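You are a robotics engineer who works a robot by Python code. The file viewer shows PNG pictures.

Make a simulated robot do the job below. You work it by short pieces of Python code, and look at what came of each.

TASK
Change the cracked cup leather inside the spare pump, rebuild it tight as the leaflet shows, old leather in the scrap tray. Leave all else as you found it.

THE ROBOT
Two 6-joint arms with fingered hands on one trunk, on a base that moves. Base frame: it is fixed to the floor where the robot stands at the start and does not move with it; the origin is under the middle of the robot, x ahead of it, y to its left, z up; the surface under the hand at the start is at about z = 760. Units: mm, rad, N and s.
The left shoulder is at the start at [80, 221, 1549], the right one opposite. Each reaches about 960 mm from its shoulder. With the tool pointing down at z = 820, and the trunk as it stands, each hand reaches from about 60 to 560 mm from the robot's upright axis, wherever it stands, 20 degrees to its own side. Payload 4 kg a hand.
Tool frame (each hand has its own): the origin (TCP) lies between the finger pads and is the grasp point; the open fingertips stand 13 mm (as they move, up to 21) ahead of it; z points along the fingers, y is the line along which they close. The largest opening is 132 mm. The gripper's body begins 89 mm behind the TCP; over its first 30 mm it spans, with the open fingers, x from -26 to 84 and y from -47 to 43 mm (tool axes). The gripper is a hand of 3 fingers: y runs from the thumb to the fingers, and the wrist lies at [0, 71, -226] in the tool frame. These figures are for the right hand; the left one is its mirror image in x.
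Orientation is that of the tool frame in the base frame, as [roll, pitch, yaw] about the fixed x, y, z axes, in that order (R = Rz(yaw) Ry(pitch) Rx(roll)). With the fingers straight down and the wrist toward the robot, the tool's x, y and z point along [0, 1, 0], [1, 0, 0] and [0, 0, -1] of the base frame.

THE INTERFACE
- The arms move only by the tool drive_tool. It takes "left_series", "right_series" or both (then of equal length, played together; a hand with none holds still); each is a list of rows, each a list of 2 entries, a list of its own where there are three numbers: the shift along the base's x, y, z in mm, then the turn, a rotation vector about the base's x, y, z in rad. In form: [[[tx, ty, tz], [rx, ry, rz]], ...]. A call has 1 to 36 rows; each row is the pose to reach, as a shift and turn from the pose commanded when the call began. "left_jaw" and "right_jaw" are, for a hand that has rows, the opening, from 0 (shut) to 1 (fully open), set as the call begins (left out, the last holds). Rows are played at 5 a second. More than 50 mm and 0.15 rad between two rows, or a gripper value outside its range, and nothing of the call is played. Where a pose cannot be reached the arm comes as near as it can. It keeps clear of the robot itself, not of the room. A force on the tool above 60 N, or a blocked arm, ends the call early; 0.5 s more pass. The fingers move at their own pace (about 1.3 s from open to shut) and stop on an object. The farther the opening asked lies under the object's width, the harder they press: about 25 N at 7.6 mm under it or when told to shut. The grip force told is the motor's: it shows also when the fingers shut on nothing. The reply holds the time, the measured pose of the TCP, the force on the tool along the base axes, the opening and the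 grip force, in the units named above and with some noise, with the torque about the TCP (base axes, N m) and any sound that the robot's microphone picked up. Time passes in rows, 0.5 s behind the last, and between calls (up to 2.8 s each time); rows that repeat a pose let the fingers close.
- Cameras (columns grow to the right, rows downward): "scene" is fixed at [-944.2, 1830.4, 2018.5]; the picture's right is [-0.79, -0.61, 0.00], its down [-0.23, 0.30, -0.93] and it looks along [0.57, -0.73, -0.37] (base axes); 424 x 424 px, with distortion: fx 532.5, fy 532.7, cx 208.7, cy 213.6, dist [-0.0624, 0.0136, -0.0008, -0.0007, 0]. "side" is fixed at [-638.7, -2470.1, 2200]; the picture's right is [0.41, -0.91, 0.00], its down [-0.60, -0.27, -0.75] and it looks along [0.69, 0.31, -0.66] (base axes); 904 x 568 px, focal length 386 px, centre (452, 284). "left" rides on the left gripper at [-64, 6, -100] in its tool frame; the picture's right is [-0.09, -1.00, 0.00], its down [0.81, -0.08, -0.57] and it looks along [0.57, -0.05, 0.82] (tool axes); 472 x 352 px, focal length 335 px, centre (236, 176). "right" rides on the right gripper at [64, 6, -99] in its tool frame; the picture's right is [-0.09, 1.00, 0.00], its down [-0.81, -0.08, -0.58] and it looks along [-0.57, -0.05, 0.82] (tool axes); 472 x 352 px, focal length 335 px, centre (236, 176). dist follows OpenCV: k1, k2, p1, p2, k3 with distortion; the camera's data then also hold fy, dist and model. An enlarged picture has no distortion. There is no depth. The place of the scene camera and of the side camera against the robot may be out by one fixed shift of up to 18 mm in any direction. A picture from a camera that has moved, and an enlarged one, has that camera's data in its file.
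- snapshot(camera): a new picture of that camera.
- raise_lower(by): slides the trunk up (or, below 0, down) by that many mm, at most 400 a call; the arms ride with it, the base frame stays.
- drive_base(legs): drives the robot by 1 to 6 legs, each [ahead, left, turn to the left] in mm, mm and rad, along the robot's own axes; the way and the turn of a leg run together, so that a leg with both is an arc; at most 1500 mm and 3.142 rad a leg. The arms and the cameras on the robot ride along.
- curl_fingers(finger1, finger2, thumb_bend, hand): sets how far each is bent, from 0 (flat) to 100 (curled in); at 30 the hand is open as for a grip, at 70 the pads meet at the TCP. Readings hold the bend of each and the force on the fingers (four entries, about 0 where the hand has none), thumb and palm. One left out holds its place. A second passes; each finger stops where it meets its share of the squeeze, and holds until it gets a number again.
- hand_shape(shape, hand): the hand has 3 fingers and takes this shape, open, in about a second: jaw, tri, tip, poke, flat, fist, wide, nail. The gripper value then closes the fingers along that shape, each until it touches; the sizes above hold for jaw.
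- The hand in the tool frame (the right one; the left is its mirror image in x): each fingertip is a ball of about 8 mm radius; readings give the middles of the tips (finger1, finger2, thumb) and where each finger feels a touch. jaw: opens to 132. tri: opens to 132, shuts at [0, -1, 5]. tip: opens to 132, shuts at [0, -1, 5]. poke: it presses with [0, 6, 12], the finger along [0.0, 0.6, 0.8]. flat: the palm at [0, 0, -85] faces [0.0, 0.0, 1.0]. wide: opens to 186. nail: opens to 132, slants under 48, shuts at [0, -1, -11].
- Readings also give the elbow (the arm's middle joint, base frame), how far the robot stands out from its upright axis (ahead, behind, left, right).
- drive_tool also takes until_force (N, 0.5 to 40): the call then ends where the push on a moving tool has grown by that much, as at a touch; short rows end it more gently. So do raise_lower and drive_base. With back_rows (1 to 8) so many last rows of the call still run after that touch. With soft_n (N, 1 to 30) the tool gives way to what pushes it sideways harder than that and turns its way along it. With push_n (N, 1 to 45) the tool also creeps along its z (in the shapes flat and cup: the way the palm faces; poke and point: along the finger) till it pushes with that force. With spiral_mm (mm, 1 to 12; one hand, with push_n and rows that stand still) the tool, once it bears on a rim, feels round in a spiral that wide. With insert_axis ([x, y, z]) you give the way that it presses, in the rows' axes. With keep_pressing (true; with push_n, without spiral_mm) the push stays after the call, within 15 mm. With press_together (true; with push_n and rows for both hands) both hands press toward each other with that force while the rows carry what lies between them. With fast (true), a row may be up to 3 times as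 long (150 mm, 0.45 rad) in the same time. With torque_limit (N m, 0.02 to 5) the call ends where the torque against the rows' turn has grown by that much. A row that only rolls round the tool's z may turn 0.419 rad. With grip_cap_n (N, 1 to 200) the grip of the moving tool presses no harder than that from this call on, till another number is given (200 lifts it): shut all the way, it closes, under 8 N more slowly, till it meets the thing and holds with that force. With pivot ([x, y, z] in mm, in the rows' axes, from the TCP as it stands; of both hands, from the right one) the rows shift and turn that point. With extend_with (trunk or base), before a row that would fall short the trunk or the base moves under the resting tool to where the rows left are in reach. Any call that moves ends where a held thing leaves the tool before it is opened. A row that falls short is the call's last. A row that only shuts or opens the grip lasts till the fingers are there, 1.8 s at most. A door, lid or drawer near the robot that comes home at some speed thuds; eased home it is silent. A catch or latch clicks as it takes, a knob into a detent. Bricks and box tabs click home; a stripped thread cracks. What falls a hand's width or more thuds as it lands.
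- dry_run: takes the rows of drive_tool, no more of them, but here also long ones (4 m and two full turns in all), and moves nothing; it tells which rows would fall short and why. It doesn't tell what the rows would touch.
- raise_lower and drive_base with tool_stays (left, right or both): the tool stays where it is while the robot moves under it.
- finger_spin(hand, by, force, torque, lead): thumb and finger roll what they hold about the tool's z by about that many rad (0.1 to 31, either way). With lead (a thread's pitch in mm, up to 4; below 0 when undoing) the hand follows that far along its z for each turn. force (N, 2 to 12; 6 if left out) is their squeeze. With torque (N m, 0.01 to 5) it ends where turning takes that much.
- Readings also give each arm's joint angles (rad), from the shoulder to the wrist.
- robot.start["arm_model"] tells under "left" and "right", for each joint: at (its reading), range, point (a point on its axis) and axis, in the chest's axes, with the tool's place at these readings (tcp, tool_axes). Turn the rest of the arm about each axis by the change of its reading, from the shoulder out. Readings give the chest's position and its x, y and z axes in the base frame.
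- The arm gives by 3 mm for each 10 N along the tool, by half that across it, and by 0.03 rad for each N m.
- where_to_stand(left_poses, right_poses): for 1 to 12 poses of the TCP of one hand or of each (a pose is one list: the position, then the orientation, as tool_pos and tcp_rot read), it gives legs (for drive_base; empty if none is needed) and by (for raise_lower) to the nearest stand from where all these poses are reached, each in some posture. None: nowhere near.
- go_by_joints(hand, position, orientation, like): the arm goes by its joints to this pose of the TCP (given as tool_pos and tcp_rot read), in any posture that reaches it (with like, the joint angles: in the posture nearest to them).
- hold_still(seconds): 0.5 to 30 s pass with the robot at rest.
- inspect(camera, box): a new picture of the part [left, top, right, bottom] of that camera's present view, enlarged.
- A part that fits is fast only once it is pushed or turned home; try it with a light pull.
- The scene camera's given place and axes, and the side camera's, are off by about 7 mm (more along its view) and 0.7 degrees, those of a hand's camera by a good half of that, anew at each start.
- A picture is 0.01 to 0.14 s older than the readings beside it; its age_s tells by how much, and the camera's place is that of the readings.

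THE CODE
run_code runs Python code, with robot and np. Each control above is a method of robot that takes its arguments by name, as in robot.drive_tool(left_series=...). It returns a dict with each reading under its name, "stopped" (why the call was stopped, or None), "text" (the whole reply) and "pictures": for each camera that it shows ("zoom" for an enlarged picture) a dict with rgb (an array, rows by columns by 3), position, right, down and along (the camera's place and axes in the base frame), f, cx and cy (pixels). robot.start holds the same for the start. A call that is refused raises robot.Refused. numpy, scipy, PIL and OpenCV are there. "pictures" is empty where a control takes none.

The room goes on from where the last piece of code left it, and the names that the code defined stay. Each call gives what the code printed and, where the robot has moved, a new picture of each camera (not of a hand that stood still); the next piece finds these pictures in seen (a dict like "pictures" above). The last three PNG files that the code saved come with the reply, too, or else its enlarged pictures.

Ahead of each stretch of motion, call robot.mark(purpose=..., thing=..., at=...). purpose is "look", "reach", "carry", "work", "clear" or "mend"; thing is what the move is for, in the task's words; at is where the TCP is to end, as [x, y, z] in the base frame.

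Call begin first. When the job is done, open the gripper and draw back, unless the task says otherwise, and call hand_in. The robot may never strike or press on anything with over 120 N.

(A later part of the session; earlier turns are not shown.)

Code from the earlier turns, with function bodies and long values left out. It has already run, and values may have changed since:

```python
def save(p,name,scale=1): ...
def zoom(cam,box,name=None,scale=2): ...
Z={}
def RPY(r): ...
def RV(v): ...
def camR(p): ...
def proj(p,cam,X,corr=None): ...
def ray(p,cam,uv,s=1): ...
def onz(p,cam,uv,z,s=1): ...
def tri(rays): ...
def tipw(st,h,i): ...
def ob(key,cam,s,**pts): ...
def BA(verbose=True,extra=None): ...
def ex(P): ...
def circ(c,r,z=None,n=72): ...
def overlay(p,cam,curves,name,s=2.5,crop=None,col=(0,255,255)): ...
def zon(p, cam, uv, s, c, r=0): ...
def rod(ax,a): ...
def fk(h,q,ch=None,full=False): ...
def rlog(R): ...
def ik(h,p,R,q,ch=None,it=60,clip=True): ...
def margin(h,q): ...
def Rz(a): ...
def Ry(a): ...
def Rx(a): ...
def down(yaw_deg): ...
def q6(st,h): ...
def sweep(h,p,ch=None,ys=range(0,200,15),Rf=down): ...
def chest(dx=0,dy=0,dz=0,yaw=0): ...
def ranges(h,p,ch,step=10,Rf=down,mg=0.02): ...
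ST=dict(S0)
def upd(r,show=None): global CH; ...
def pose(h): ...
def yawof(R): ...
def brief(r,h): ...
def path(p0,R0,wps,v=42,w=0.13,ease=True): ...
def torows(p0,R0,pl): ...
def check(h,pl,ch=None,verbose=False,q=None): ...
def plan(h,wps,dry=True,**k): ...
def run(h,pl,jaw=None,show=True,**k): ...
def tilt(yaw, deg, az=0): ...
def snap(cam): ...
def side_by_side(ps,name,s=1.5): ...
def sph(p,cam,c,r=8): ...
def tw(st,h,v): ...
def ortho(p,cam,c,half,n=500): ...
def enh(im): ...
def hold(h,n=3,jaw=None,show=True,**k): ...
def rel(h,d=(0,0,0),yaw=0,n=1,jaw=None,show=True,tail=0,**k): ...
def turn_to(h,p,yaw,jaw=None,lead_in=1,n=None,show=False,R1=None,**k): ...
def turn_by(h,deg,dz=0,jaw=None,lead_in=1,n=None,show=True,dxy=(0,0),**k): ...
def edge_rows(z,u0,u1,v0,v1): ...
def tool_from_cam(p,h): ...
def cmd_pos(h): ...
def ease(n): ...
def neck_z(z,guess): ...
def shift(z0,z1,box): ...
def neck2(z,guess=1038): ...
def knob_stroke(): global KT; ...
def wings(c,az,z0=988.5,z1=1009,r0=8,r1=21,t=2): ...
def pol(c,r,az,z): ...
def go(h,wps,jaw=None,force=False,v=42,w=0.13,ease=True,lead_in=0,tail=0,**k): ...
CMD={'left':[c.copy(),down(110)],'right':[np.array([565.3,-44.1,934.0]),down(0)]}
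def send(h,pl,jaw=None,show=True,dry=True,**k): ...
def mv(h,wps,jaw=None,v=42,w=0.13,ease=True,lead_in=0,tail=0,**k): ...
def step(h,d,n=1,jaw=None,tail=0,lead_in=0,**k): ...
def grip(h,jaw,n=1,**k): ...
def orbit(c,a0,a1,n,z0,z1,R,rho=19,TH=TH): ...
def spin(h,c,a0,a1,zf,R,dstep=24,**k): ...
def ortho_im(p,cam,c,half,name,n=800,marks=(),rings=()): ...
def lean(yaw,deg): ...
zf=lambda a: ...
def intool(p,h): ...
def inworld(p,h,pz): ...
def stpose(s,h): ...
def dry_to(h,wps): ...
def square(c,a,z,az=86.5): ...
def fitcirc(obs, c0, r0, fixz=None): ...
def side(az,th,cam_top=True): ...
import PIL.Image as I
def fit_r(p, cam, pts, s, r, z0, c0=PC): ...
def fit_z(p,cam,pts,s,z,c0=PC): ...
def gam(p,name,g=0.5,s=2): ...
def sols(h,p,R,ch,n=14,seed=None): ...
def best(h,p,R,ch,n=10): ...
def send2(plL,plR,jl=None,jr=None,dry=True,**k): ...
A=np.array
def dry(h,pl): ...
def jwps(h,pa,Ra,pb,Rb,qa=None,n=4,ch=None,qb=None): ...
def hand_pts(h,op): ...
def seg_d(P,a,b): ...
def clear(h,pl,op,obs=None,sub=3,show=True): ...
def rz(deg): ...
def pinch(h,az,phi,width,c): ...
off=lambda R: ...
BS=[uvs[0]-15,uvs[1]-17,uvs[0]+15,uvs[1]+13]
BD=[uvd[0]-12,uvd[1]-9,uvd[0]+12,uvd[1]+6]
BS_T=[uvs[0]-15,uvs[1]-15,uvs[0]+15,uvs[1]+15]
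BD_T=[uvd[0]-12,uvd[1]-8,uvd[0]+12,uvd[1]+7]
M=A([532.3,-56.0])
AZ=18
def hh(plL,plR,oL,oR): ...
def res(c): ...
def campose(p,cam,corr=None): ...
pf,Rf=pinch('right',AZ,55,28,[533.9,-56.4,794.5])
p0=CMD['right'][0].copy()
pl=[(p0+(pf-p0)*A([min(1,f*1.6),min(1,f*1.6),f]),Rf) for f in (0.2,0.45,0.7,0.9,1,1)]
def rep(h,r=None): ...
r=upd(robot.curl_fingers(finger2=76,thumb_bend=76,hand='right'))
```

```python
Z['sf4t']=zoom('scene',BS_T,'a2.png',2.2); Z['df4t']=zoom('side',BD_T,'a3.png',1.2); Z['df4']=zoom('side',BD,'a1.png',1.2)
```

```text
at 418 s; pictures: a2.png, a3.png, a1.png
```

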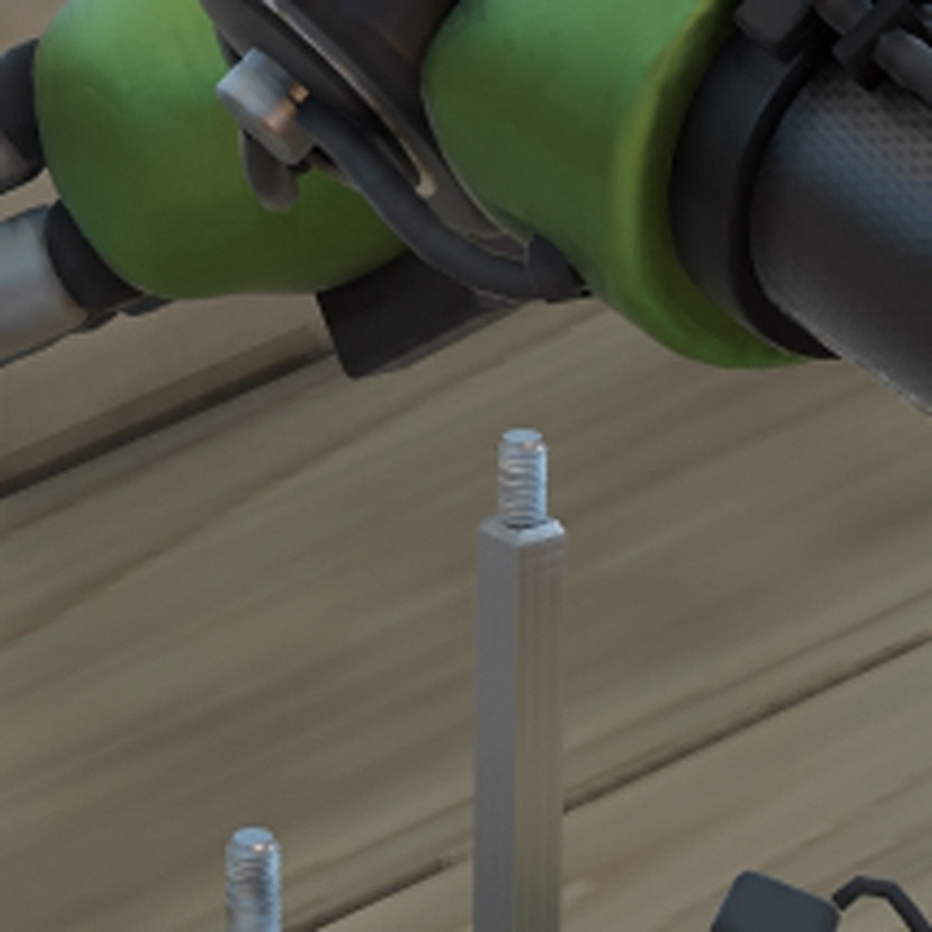

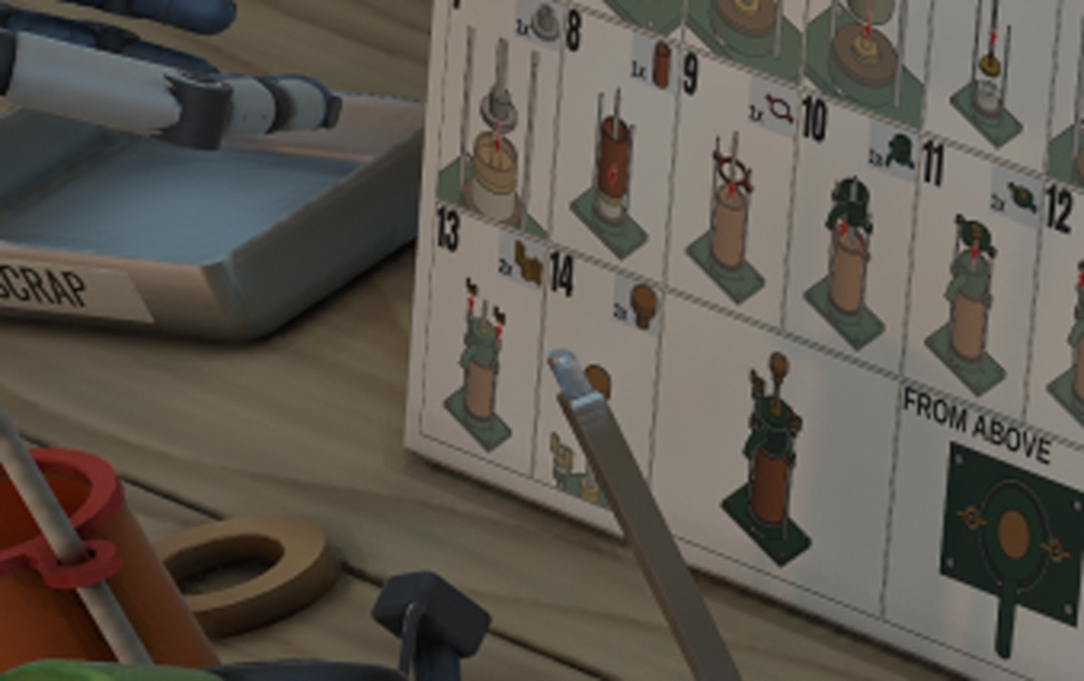

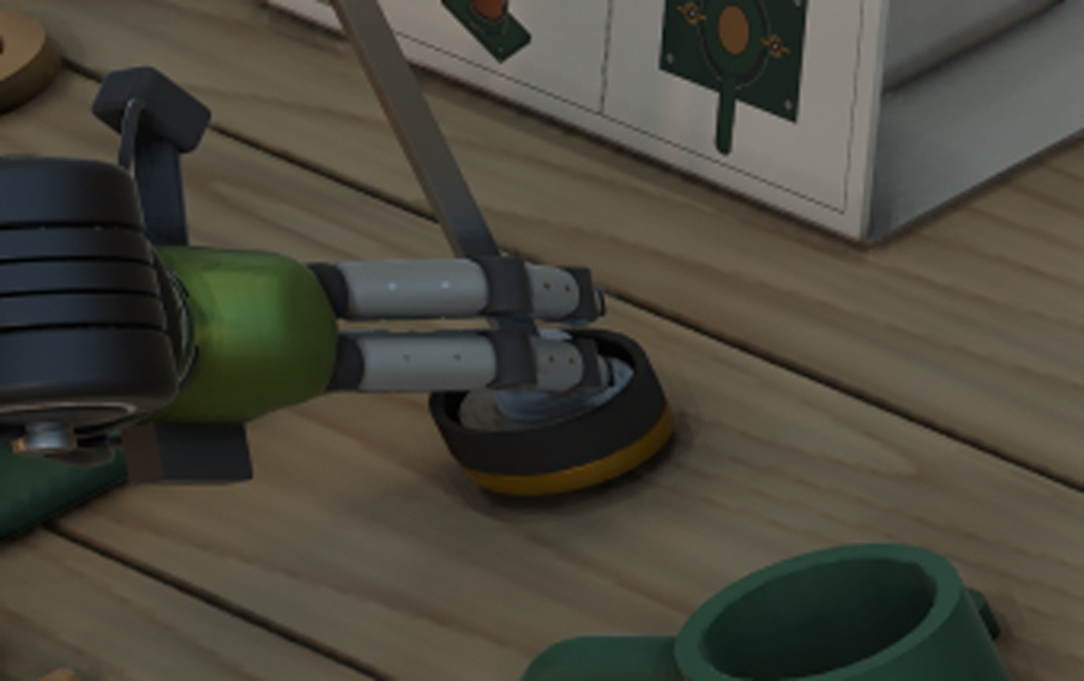

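```python
top0=tri([ray(Z['sq7t'],'scene',(494,463),2.2),ray(Z['dq7t'],'side',(529,352),1.2)])[0]
top=tri([ray(Z['sf4t'],'scene',(522,436),2.2),ray(Z['df4t'],'side',(557,354),1.2)])[0]
print(top0,top,top-top0)
b0=tri([ray(Z['sq7'],'scene',(486,554),2.2),ray(Z['dq7'],'side',(541,386),1.2)])[0]
b1=tri([ray(Z['sf4'],'scene',(491,548),2.2),ray(Z['df4'],'side',(543,385),1.2)])[0]; print(b0,b1,b1-b0)
d=(top-top0)-(b1-b0); d[2]=205; n=d/np.linalg.norm(d); rv=np.cross(n,[0,0,1]); print(np.degrees(rv))
p0,R0=CMD['right']; p0=p0.copy(); foot=A([*(M+A([1.6,-0.4])),760])
Rn=RV(rv)@R0; pn=foot+RV(rv)@(p0-foot); print(pn-p0)
pl=[(p0+(pn-p0)*0.5,RV(rv*0.5)@R0),(pn,Rn)]+[(pn+A([0,0,z]),Rn) for z in (2,6,12,19,26,32,36,36)]
r=send('right',pl); rep('right',r)
Z['rf5z']=zoom('right',[136,80,336,230],'a1.png',2.5); Z['sf5']=zoom('scene',BS,'a2.png',2.2); Z['df5']=zoom('side',BD,'a3.png',1.2)
```

```text
[530.67 -55.95 991.46] [533.04 -66.17 992.01] [  2.37 -10.22   0.56]
[531.68 -55.89 785.9 ] [531.72 -57.18 786.53] [ 0.04 -1.29  0.64]
[-2.49 -0.65  0.  ]
[-0.49  1.88 -0.13]
t=420.2 p=[528.7 -52.4 841.2] cmd=[532.57 -52.72 839.1 ] yaw=-72.0 dR=[ 0.11  0.02 -0.05] F=[0.3, -0.2, -6.4] Fm=None T=[0.03, 0.03, -0.01] w=27.3 ff=[0.1, 11.5, 0.0, 0.1, 11.5, 0.0]  
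{'bend': [59.0, 61.0, 70.0], 'finger forces': [0.1, 11.5, 0.0, 0.1, 11.5, 0.0], 'fingertips': [[11.6, 25.4, 5.1], [-12.2, 21.5, 8.9], [-0.6, -14.4, 6.3]], 'touch': [None, [-9.9, 15.9, 8.0], [-1.6, -8.1, 6.6]], 'gripper_force': 11.4}
at 420 s; pictures: scene, right, side, a1.png, a2.png, a3.png
```

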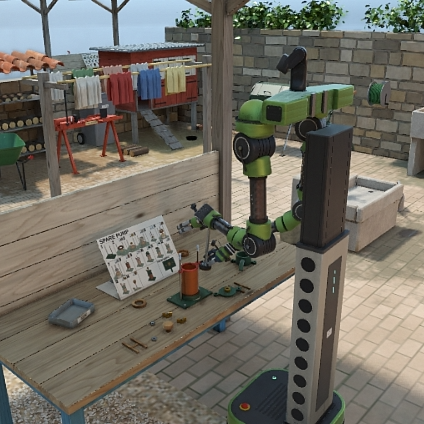

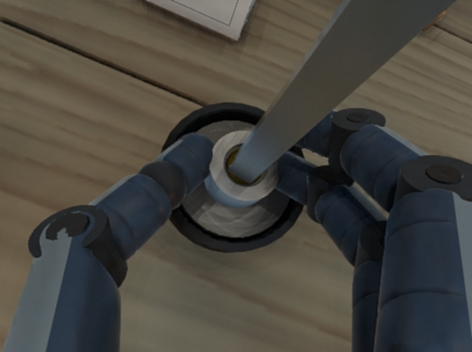

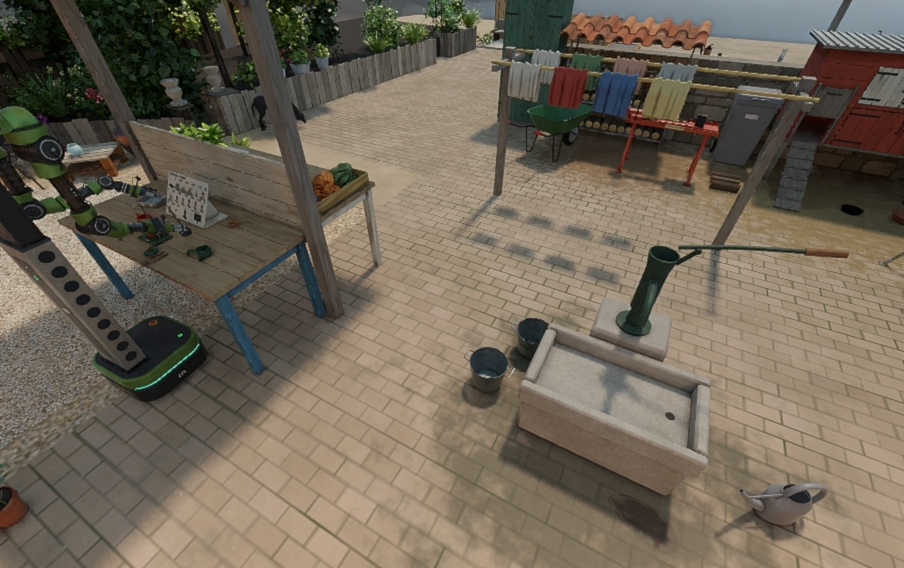

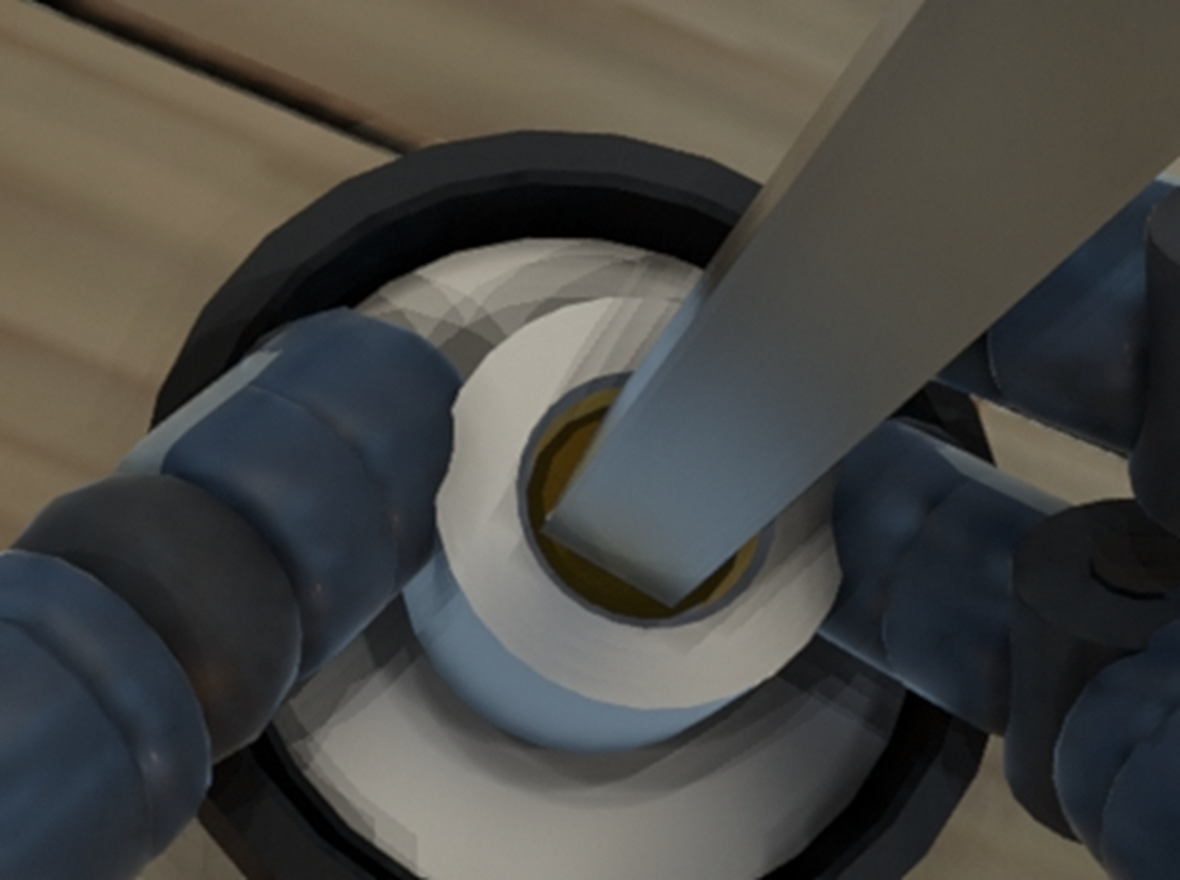

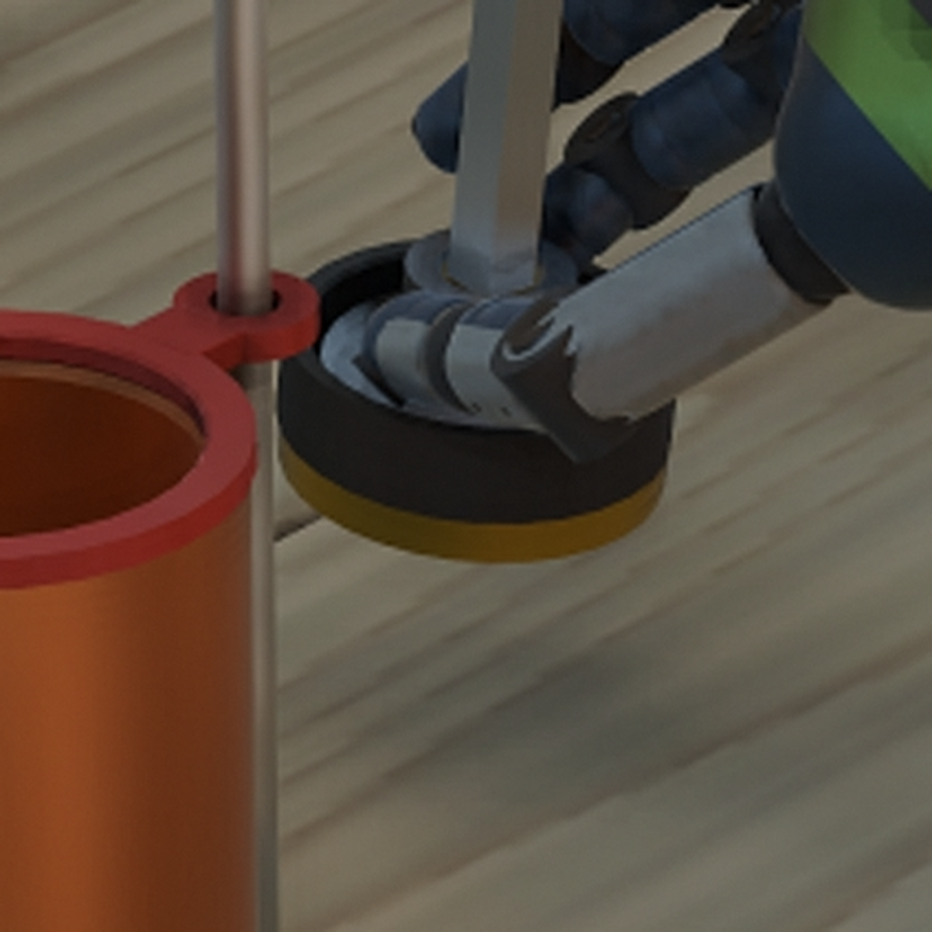

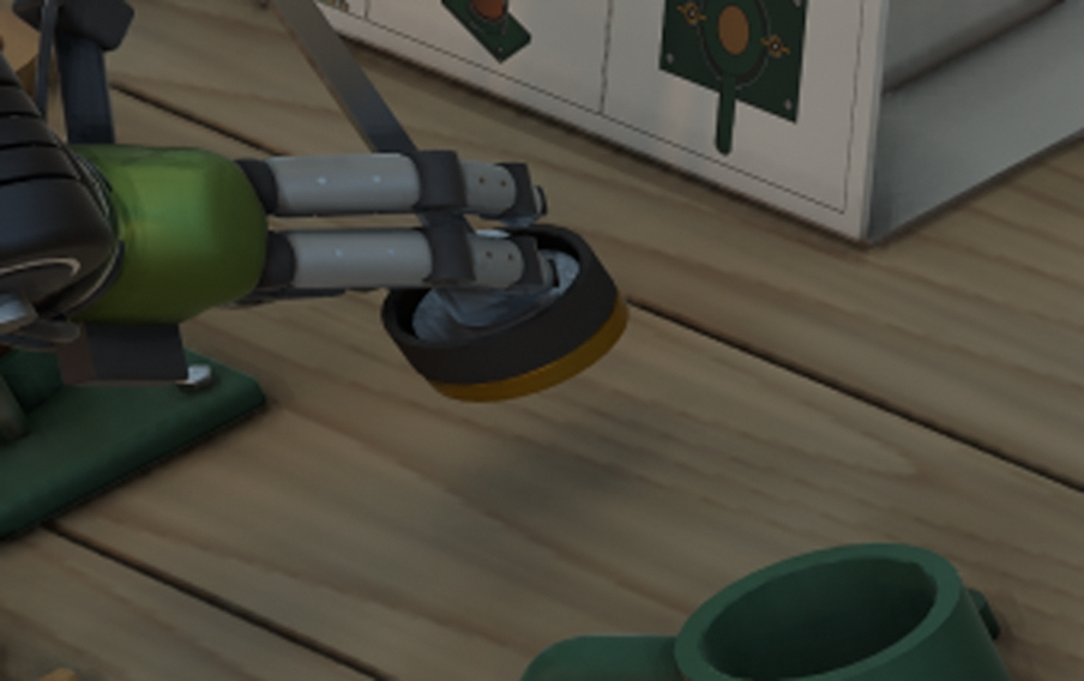

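```python
Z['sf5t']=zoom('scene',A(BS_T)+A([4,-8,4,-8]),'a2.png',2.2); Z['df5t']=zoom('side',A(BD_T)+A([-5,-3,-5,-3]),'a3.png',1.2)
lf=Z['lq4']; W=Z['lq1']['rgb'][0:110,60:190]
I.fromarray(W).resize((1040,880),I.LANCZOS).save('a1.png')
print([k for k in Z if 'lea' in k or k.startswith('l1')])
```

```text
['sc_leaf', 'si_lea', 'l1', 'l1a', 'l1b', 'l1c']
at 420 s; pictures: a2.png, a3.png, a1.png
```

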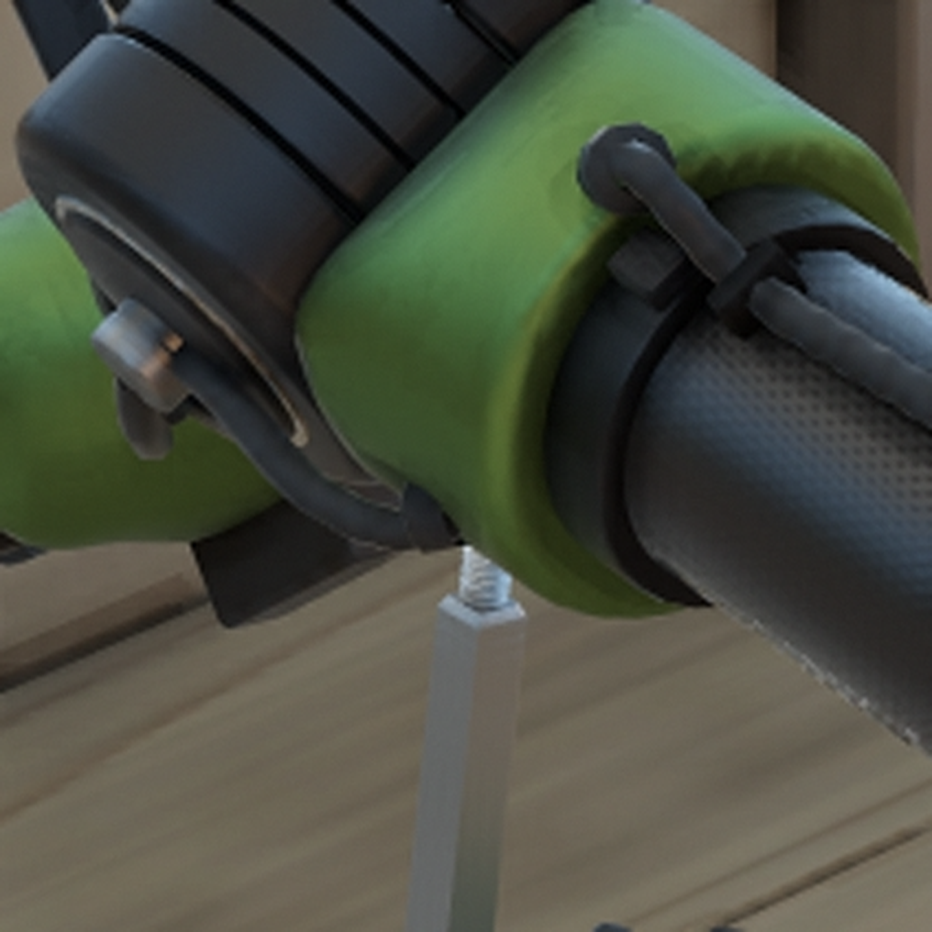

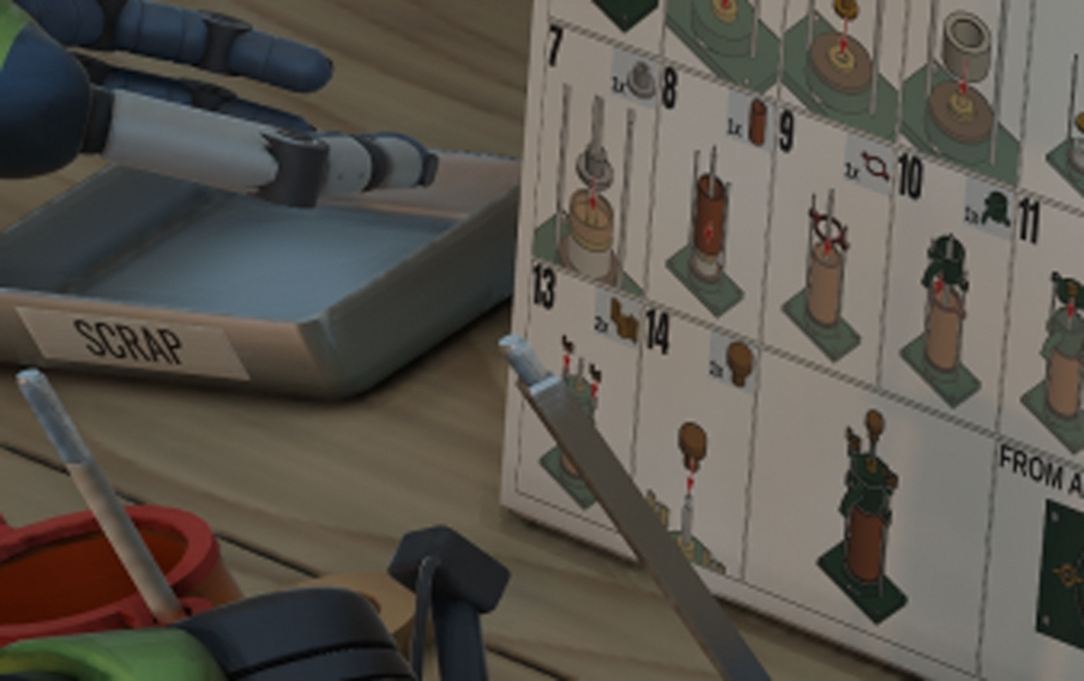

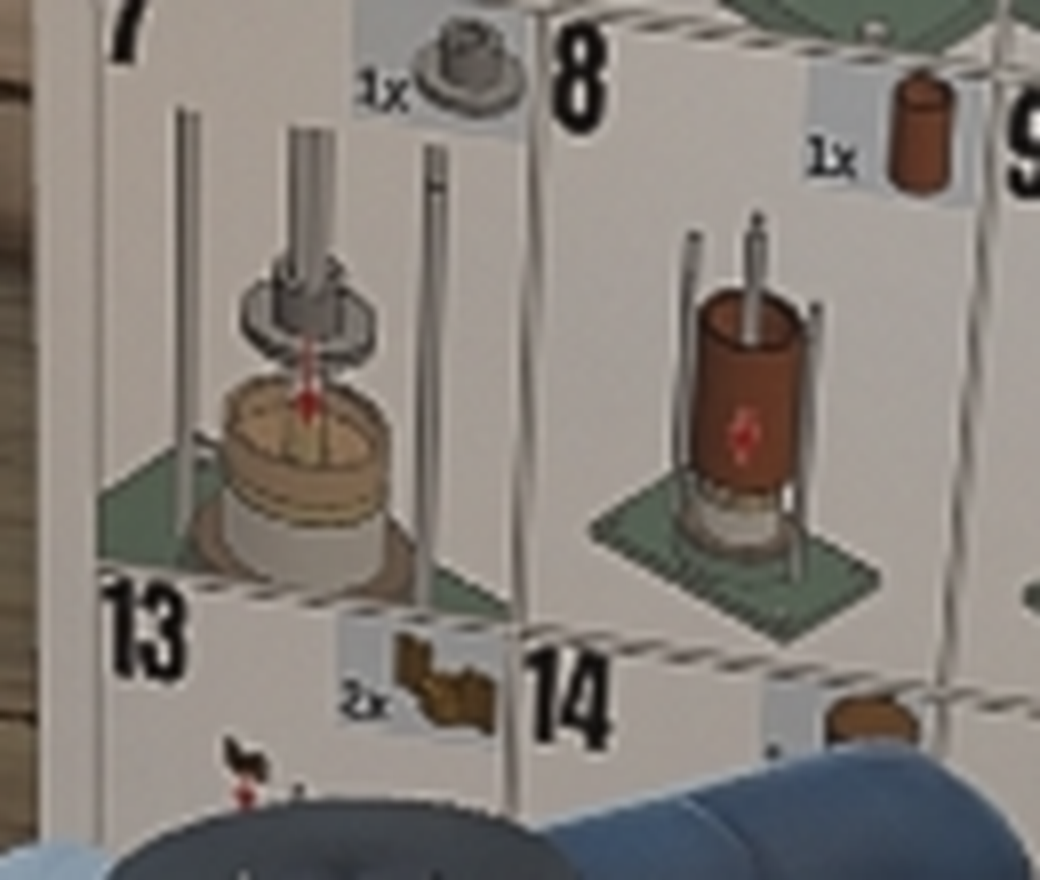

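```python
z=zoom('right',[215,140,275,192]); gam(z,'a1.png',0.6,2.2)
for k in ('l1a','l1b','l1c'): print(k,Z[k]['f'],Z[k]['cx'],Z[k]['cy'])
side_by_side([Z['l1a'],Z['l1b']],'a2.png',2)
z2=zoom('scene',[142,215,168,241]); gam(z2,'a3.png',0.8,2.2)
```

```text
l1a 841.4 527.7 291.7
l1b 1308.8 -327.2 258.1
l1c 841.4 100.2 442.5
at 420 s; pictures: a1.png, a2.png, a3.png
```

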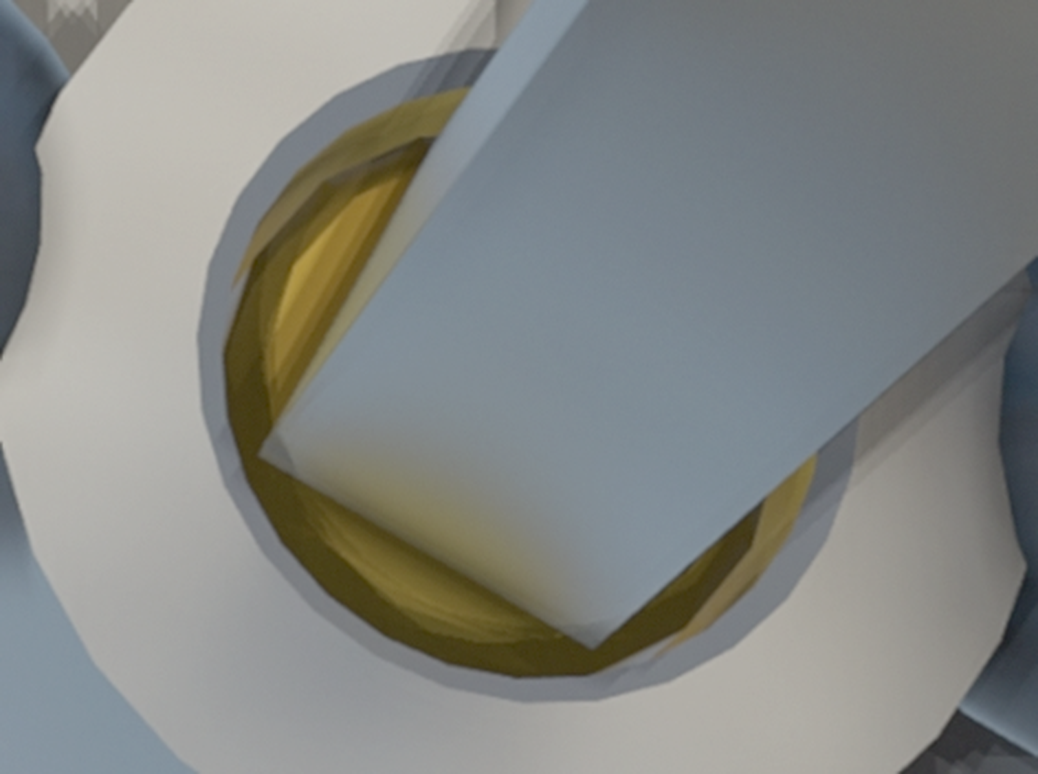

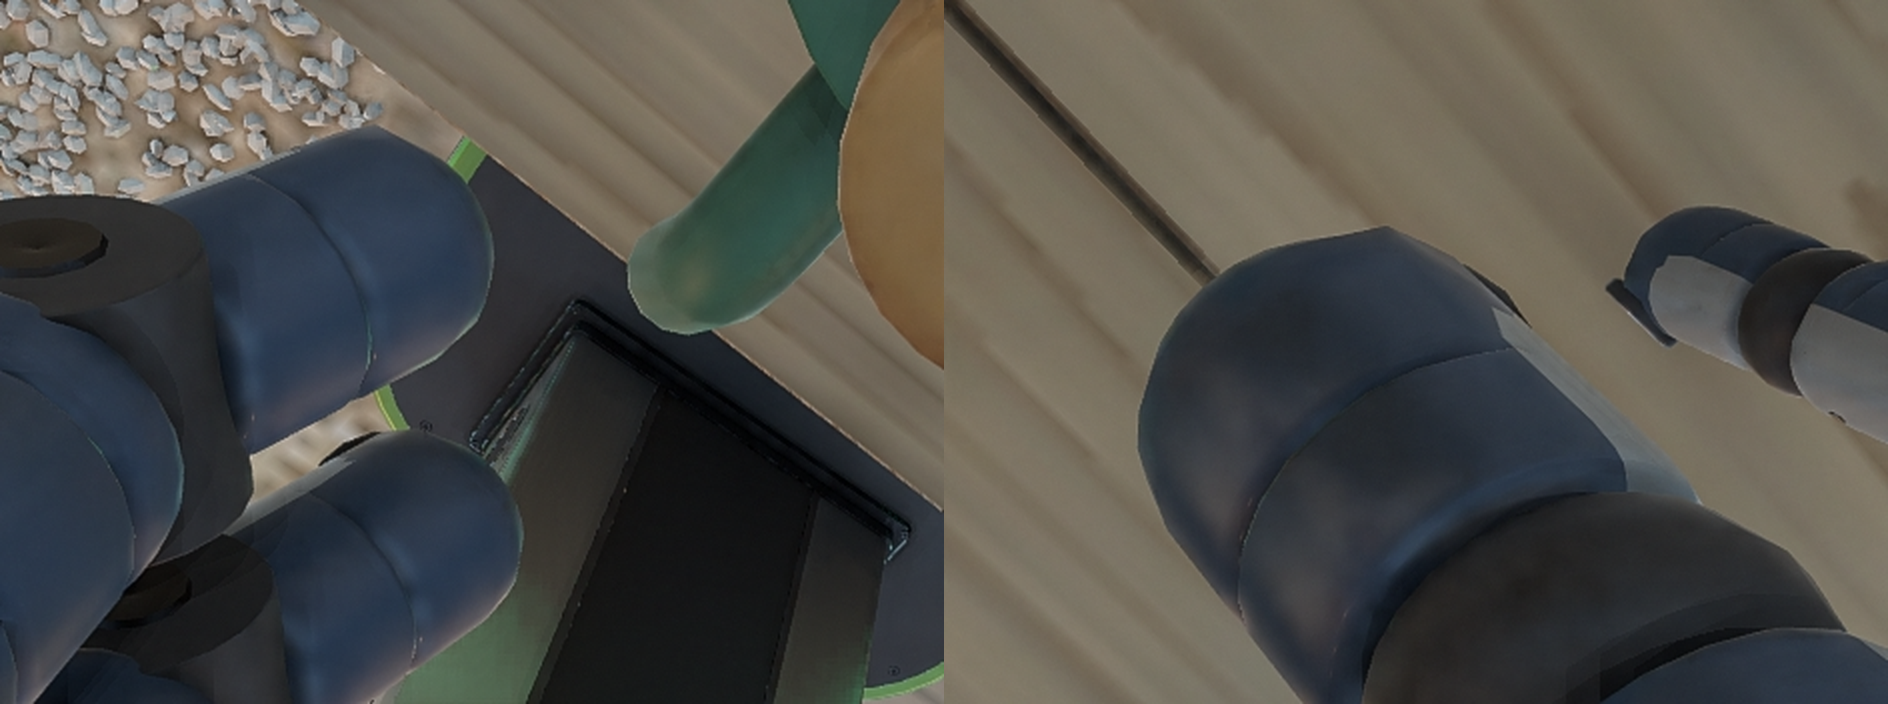

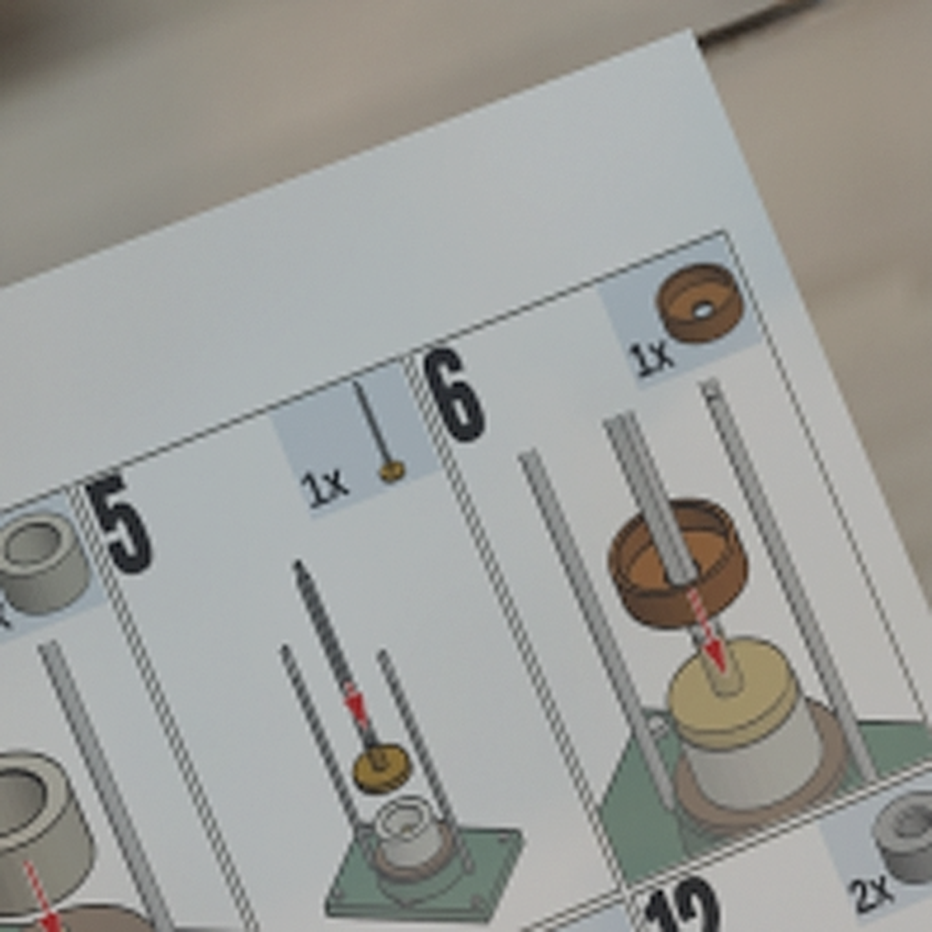

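```python
sh=tri([ray(Z['sf5t'],'scene',(483,607),2.2),ray(Z['df5t'],'side',(545,385),1.2)]); 
rm=tri([ray(Z['sf5'],'scene',(478,336),2.2),ray(Z['df5'],'side',(502,297),1.2)]); print(sh,rm)
n=(sh[0]-rm[0]); n/=np.linalg.norm(n); print(n,np.degrees(np.arccos(n[2])))
foot=rm[0]-n*26.6; print('foot',foot,'pinch axis point',rm[0]+n*9)
```

```text
(array([ 510.86,  -60.39, 1012.29]), [0.26151299498685093, 0.26151299498693403]) (array([533.81, -58.44, 822.4 ]), [1.290679584898738, 1.2906795848987378])
[-0.12 -0.01  0.99] 6.914056493600627
foot [537.   -58.17 795.99] pinch axis point [532.73 -58.53 831.33]
at 420 s; pictures: none, as the robot has not moved
```

```python
def yawrange(h,p,ch,Rf=down,q0=None,mg=0.015):
    q=A([-0.4,0.2,1.5,0.8,-1.6,1.0]) if q0 is None else q0; ok=[]
    for y in range(-180,360,10):
        qn,e=ik(h,A(p,float),Rf(y),q,ch,clip=False)
        if e<1e-3:
            q=qn; m=margin(h,qn); 
            if m[:5].min()>mg: ok.append(y)
    out=[];s=None
    for y in ok:
        if s is None: s=[y,y]
        elif y==s[1]+10: s[1]=y
        else: out.append(tuple(s)); s=[y,y]
    if s: out.append(tuple(s))
    return out
for dz in (0,36):
  for P in ((535,-57),(480,-40),(440,-30),(420,-10),(430,-90)):
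    print(dz,P,yawrange('left',[*P,975],chest(dz=dz)),yawrange('left',[*P,975],chest(dz=dz),lambda y:tilt(y,0,0) if 0 else tilt(y,15,-35)))
```

```text
0 (535, -57) [(-180, -80), (20, 280)] [(-180, -70), (0, 290)]
0 (480, -40) [(-180, -100), (40, 260)] [(-180, -80), (20, 280)]
0 (440, -30) [(-180, -110), (40, 250)] [(-180, -90), (20, 270)]
0 (420, -10) [(-180, -110), (40, 250)] [(-180, -90), (20, 270)]
0 (430, -90) [(-180, -110), (30, 250)] [(-180, -90), (10, 270)]
36 (535, -57) [(-180, 350)] [(-180, 350)]
36 (480, -40) [(-180, -90), (20, 270)] [(-180, -60), (0, 300)]
36 (440, -30) [(-180, -100), (30, 260)] [(-180, -70), (0, 290)]
36 (420, -10) [(-180, -100), (30, 260)] [(-180, -80), (10, 280)]
36 (430, -90) [(-180, -100), (20, 260)] [(-180, -80), (-10, 280), (350, 350)]
at 420 s; pictures: none, as the robot has not moved
```

```python
robot.mark(purpose='mend',thing='piston',at=(CMD['right'][0]+A([4.3,0.4,-37.5])).tolist())
p0,R0=CMD['right']; p0=p0.copy()
ds=[(0,0,-4),(0,0,-12),(0,0,-20),(0,0,-27),(0,0,-31.5),(0.3,0,-33.8),(1.6,0.1,-35.2),(3.1,0.3,-36.3),(4.3,0.4,-37.3),(4.3,0.4,-38),(4.3,0.4,-38),(4.3,0.4,-38)]
r=send('right',[(p0+A(d),R0) for d in ds]); rep('right',r)
Z['rf6z']=zoom('right',[136,80,336,230],'a1.png',2.5); Z['sf6']=zoom('scene',BS,'a2.png',2.2); Z['df6']=zoom('side',BD,None); Z['df6t']=zoom('side',BD_T,None); Z['sf6t']=zoom('scene',BS_T,None)
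W=np.concatenate([np.asarray(I.fromarray(Z['sf6t']['rgb']).resize((681,681),I.LANCZOS)),np.asarray(I.fromarray(Z['df6t']['rgb']).resize((1084,681),I.LANCZOS))],1); I.fromarray(W).save('a3.png')
```

```text
t=422.6 p=[534.5 -51.7 802. ] cmd=[536.87 -52.32 801.1 ] yaw=-72.1 dR=[ 0.11  0.02 -0.11] F=[1.6, -0.6, -3.0] Fm=[0.45, -0.49, -3.04] T=[-0.01, 0.01, -0.02] w=27.1 ff=[0.0, 12.5, 0.0, 0.1, 11.9, 0.0]  
{'bend': [59.0, 61.0, 70.0], 'finger forces': [0.0, 12.5, 0.0, 0.1, 11.9, 0.0], 'fingertips': [[11.6, 25.4, 5.1], [-12.2, 21.5, 8.9], [0.3, -14.5, 6.7]], 'touch': [None, [-10.2, 16.1, 7.9], [-2.3, -8.1, 6.6]], 'gripper_force': 12.0}
at 423 s; pictures: scene, right, side, a1.png, a2.png, a3.png
```

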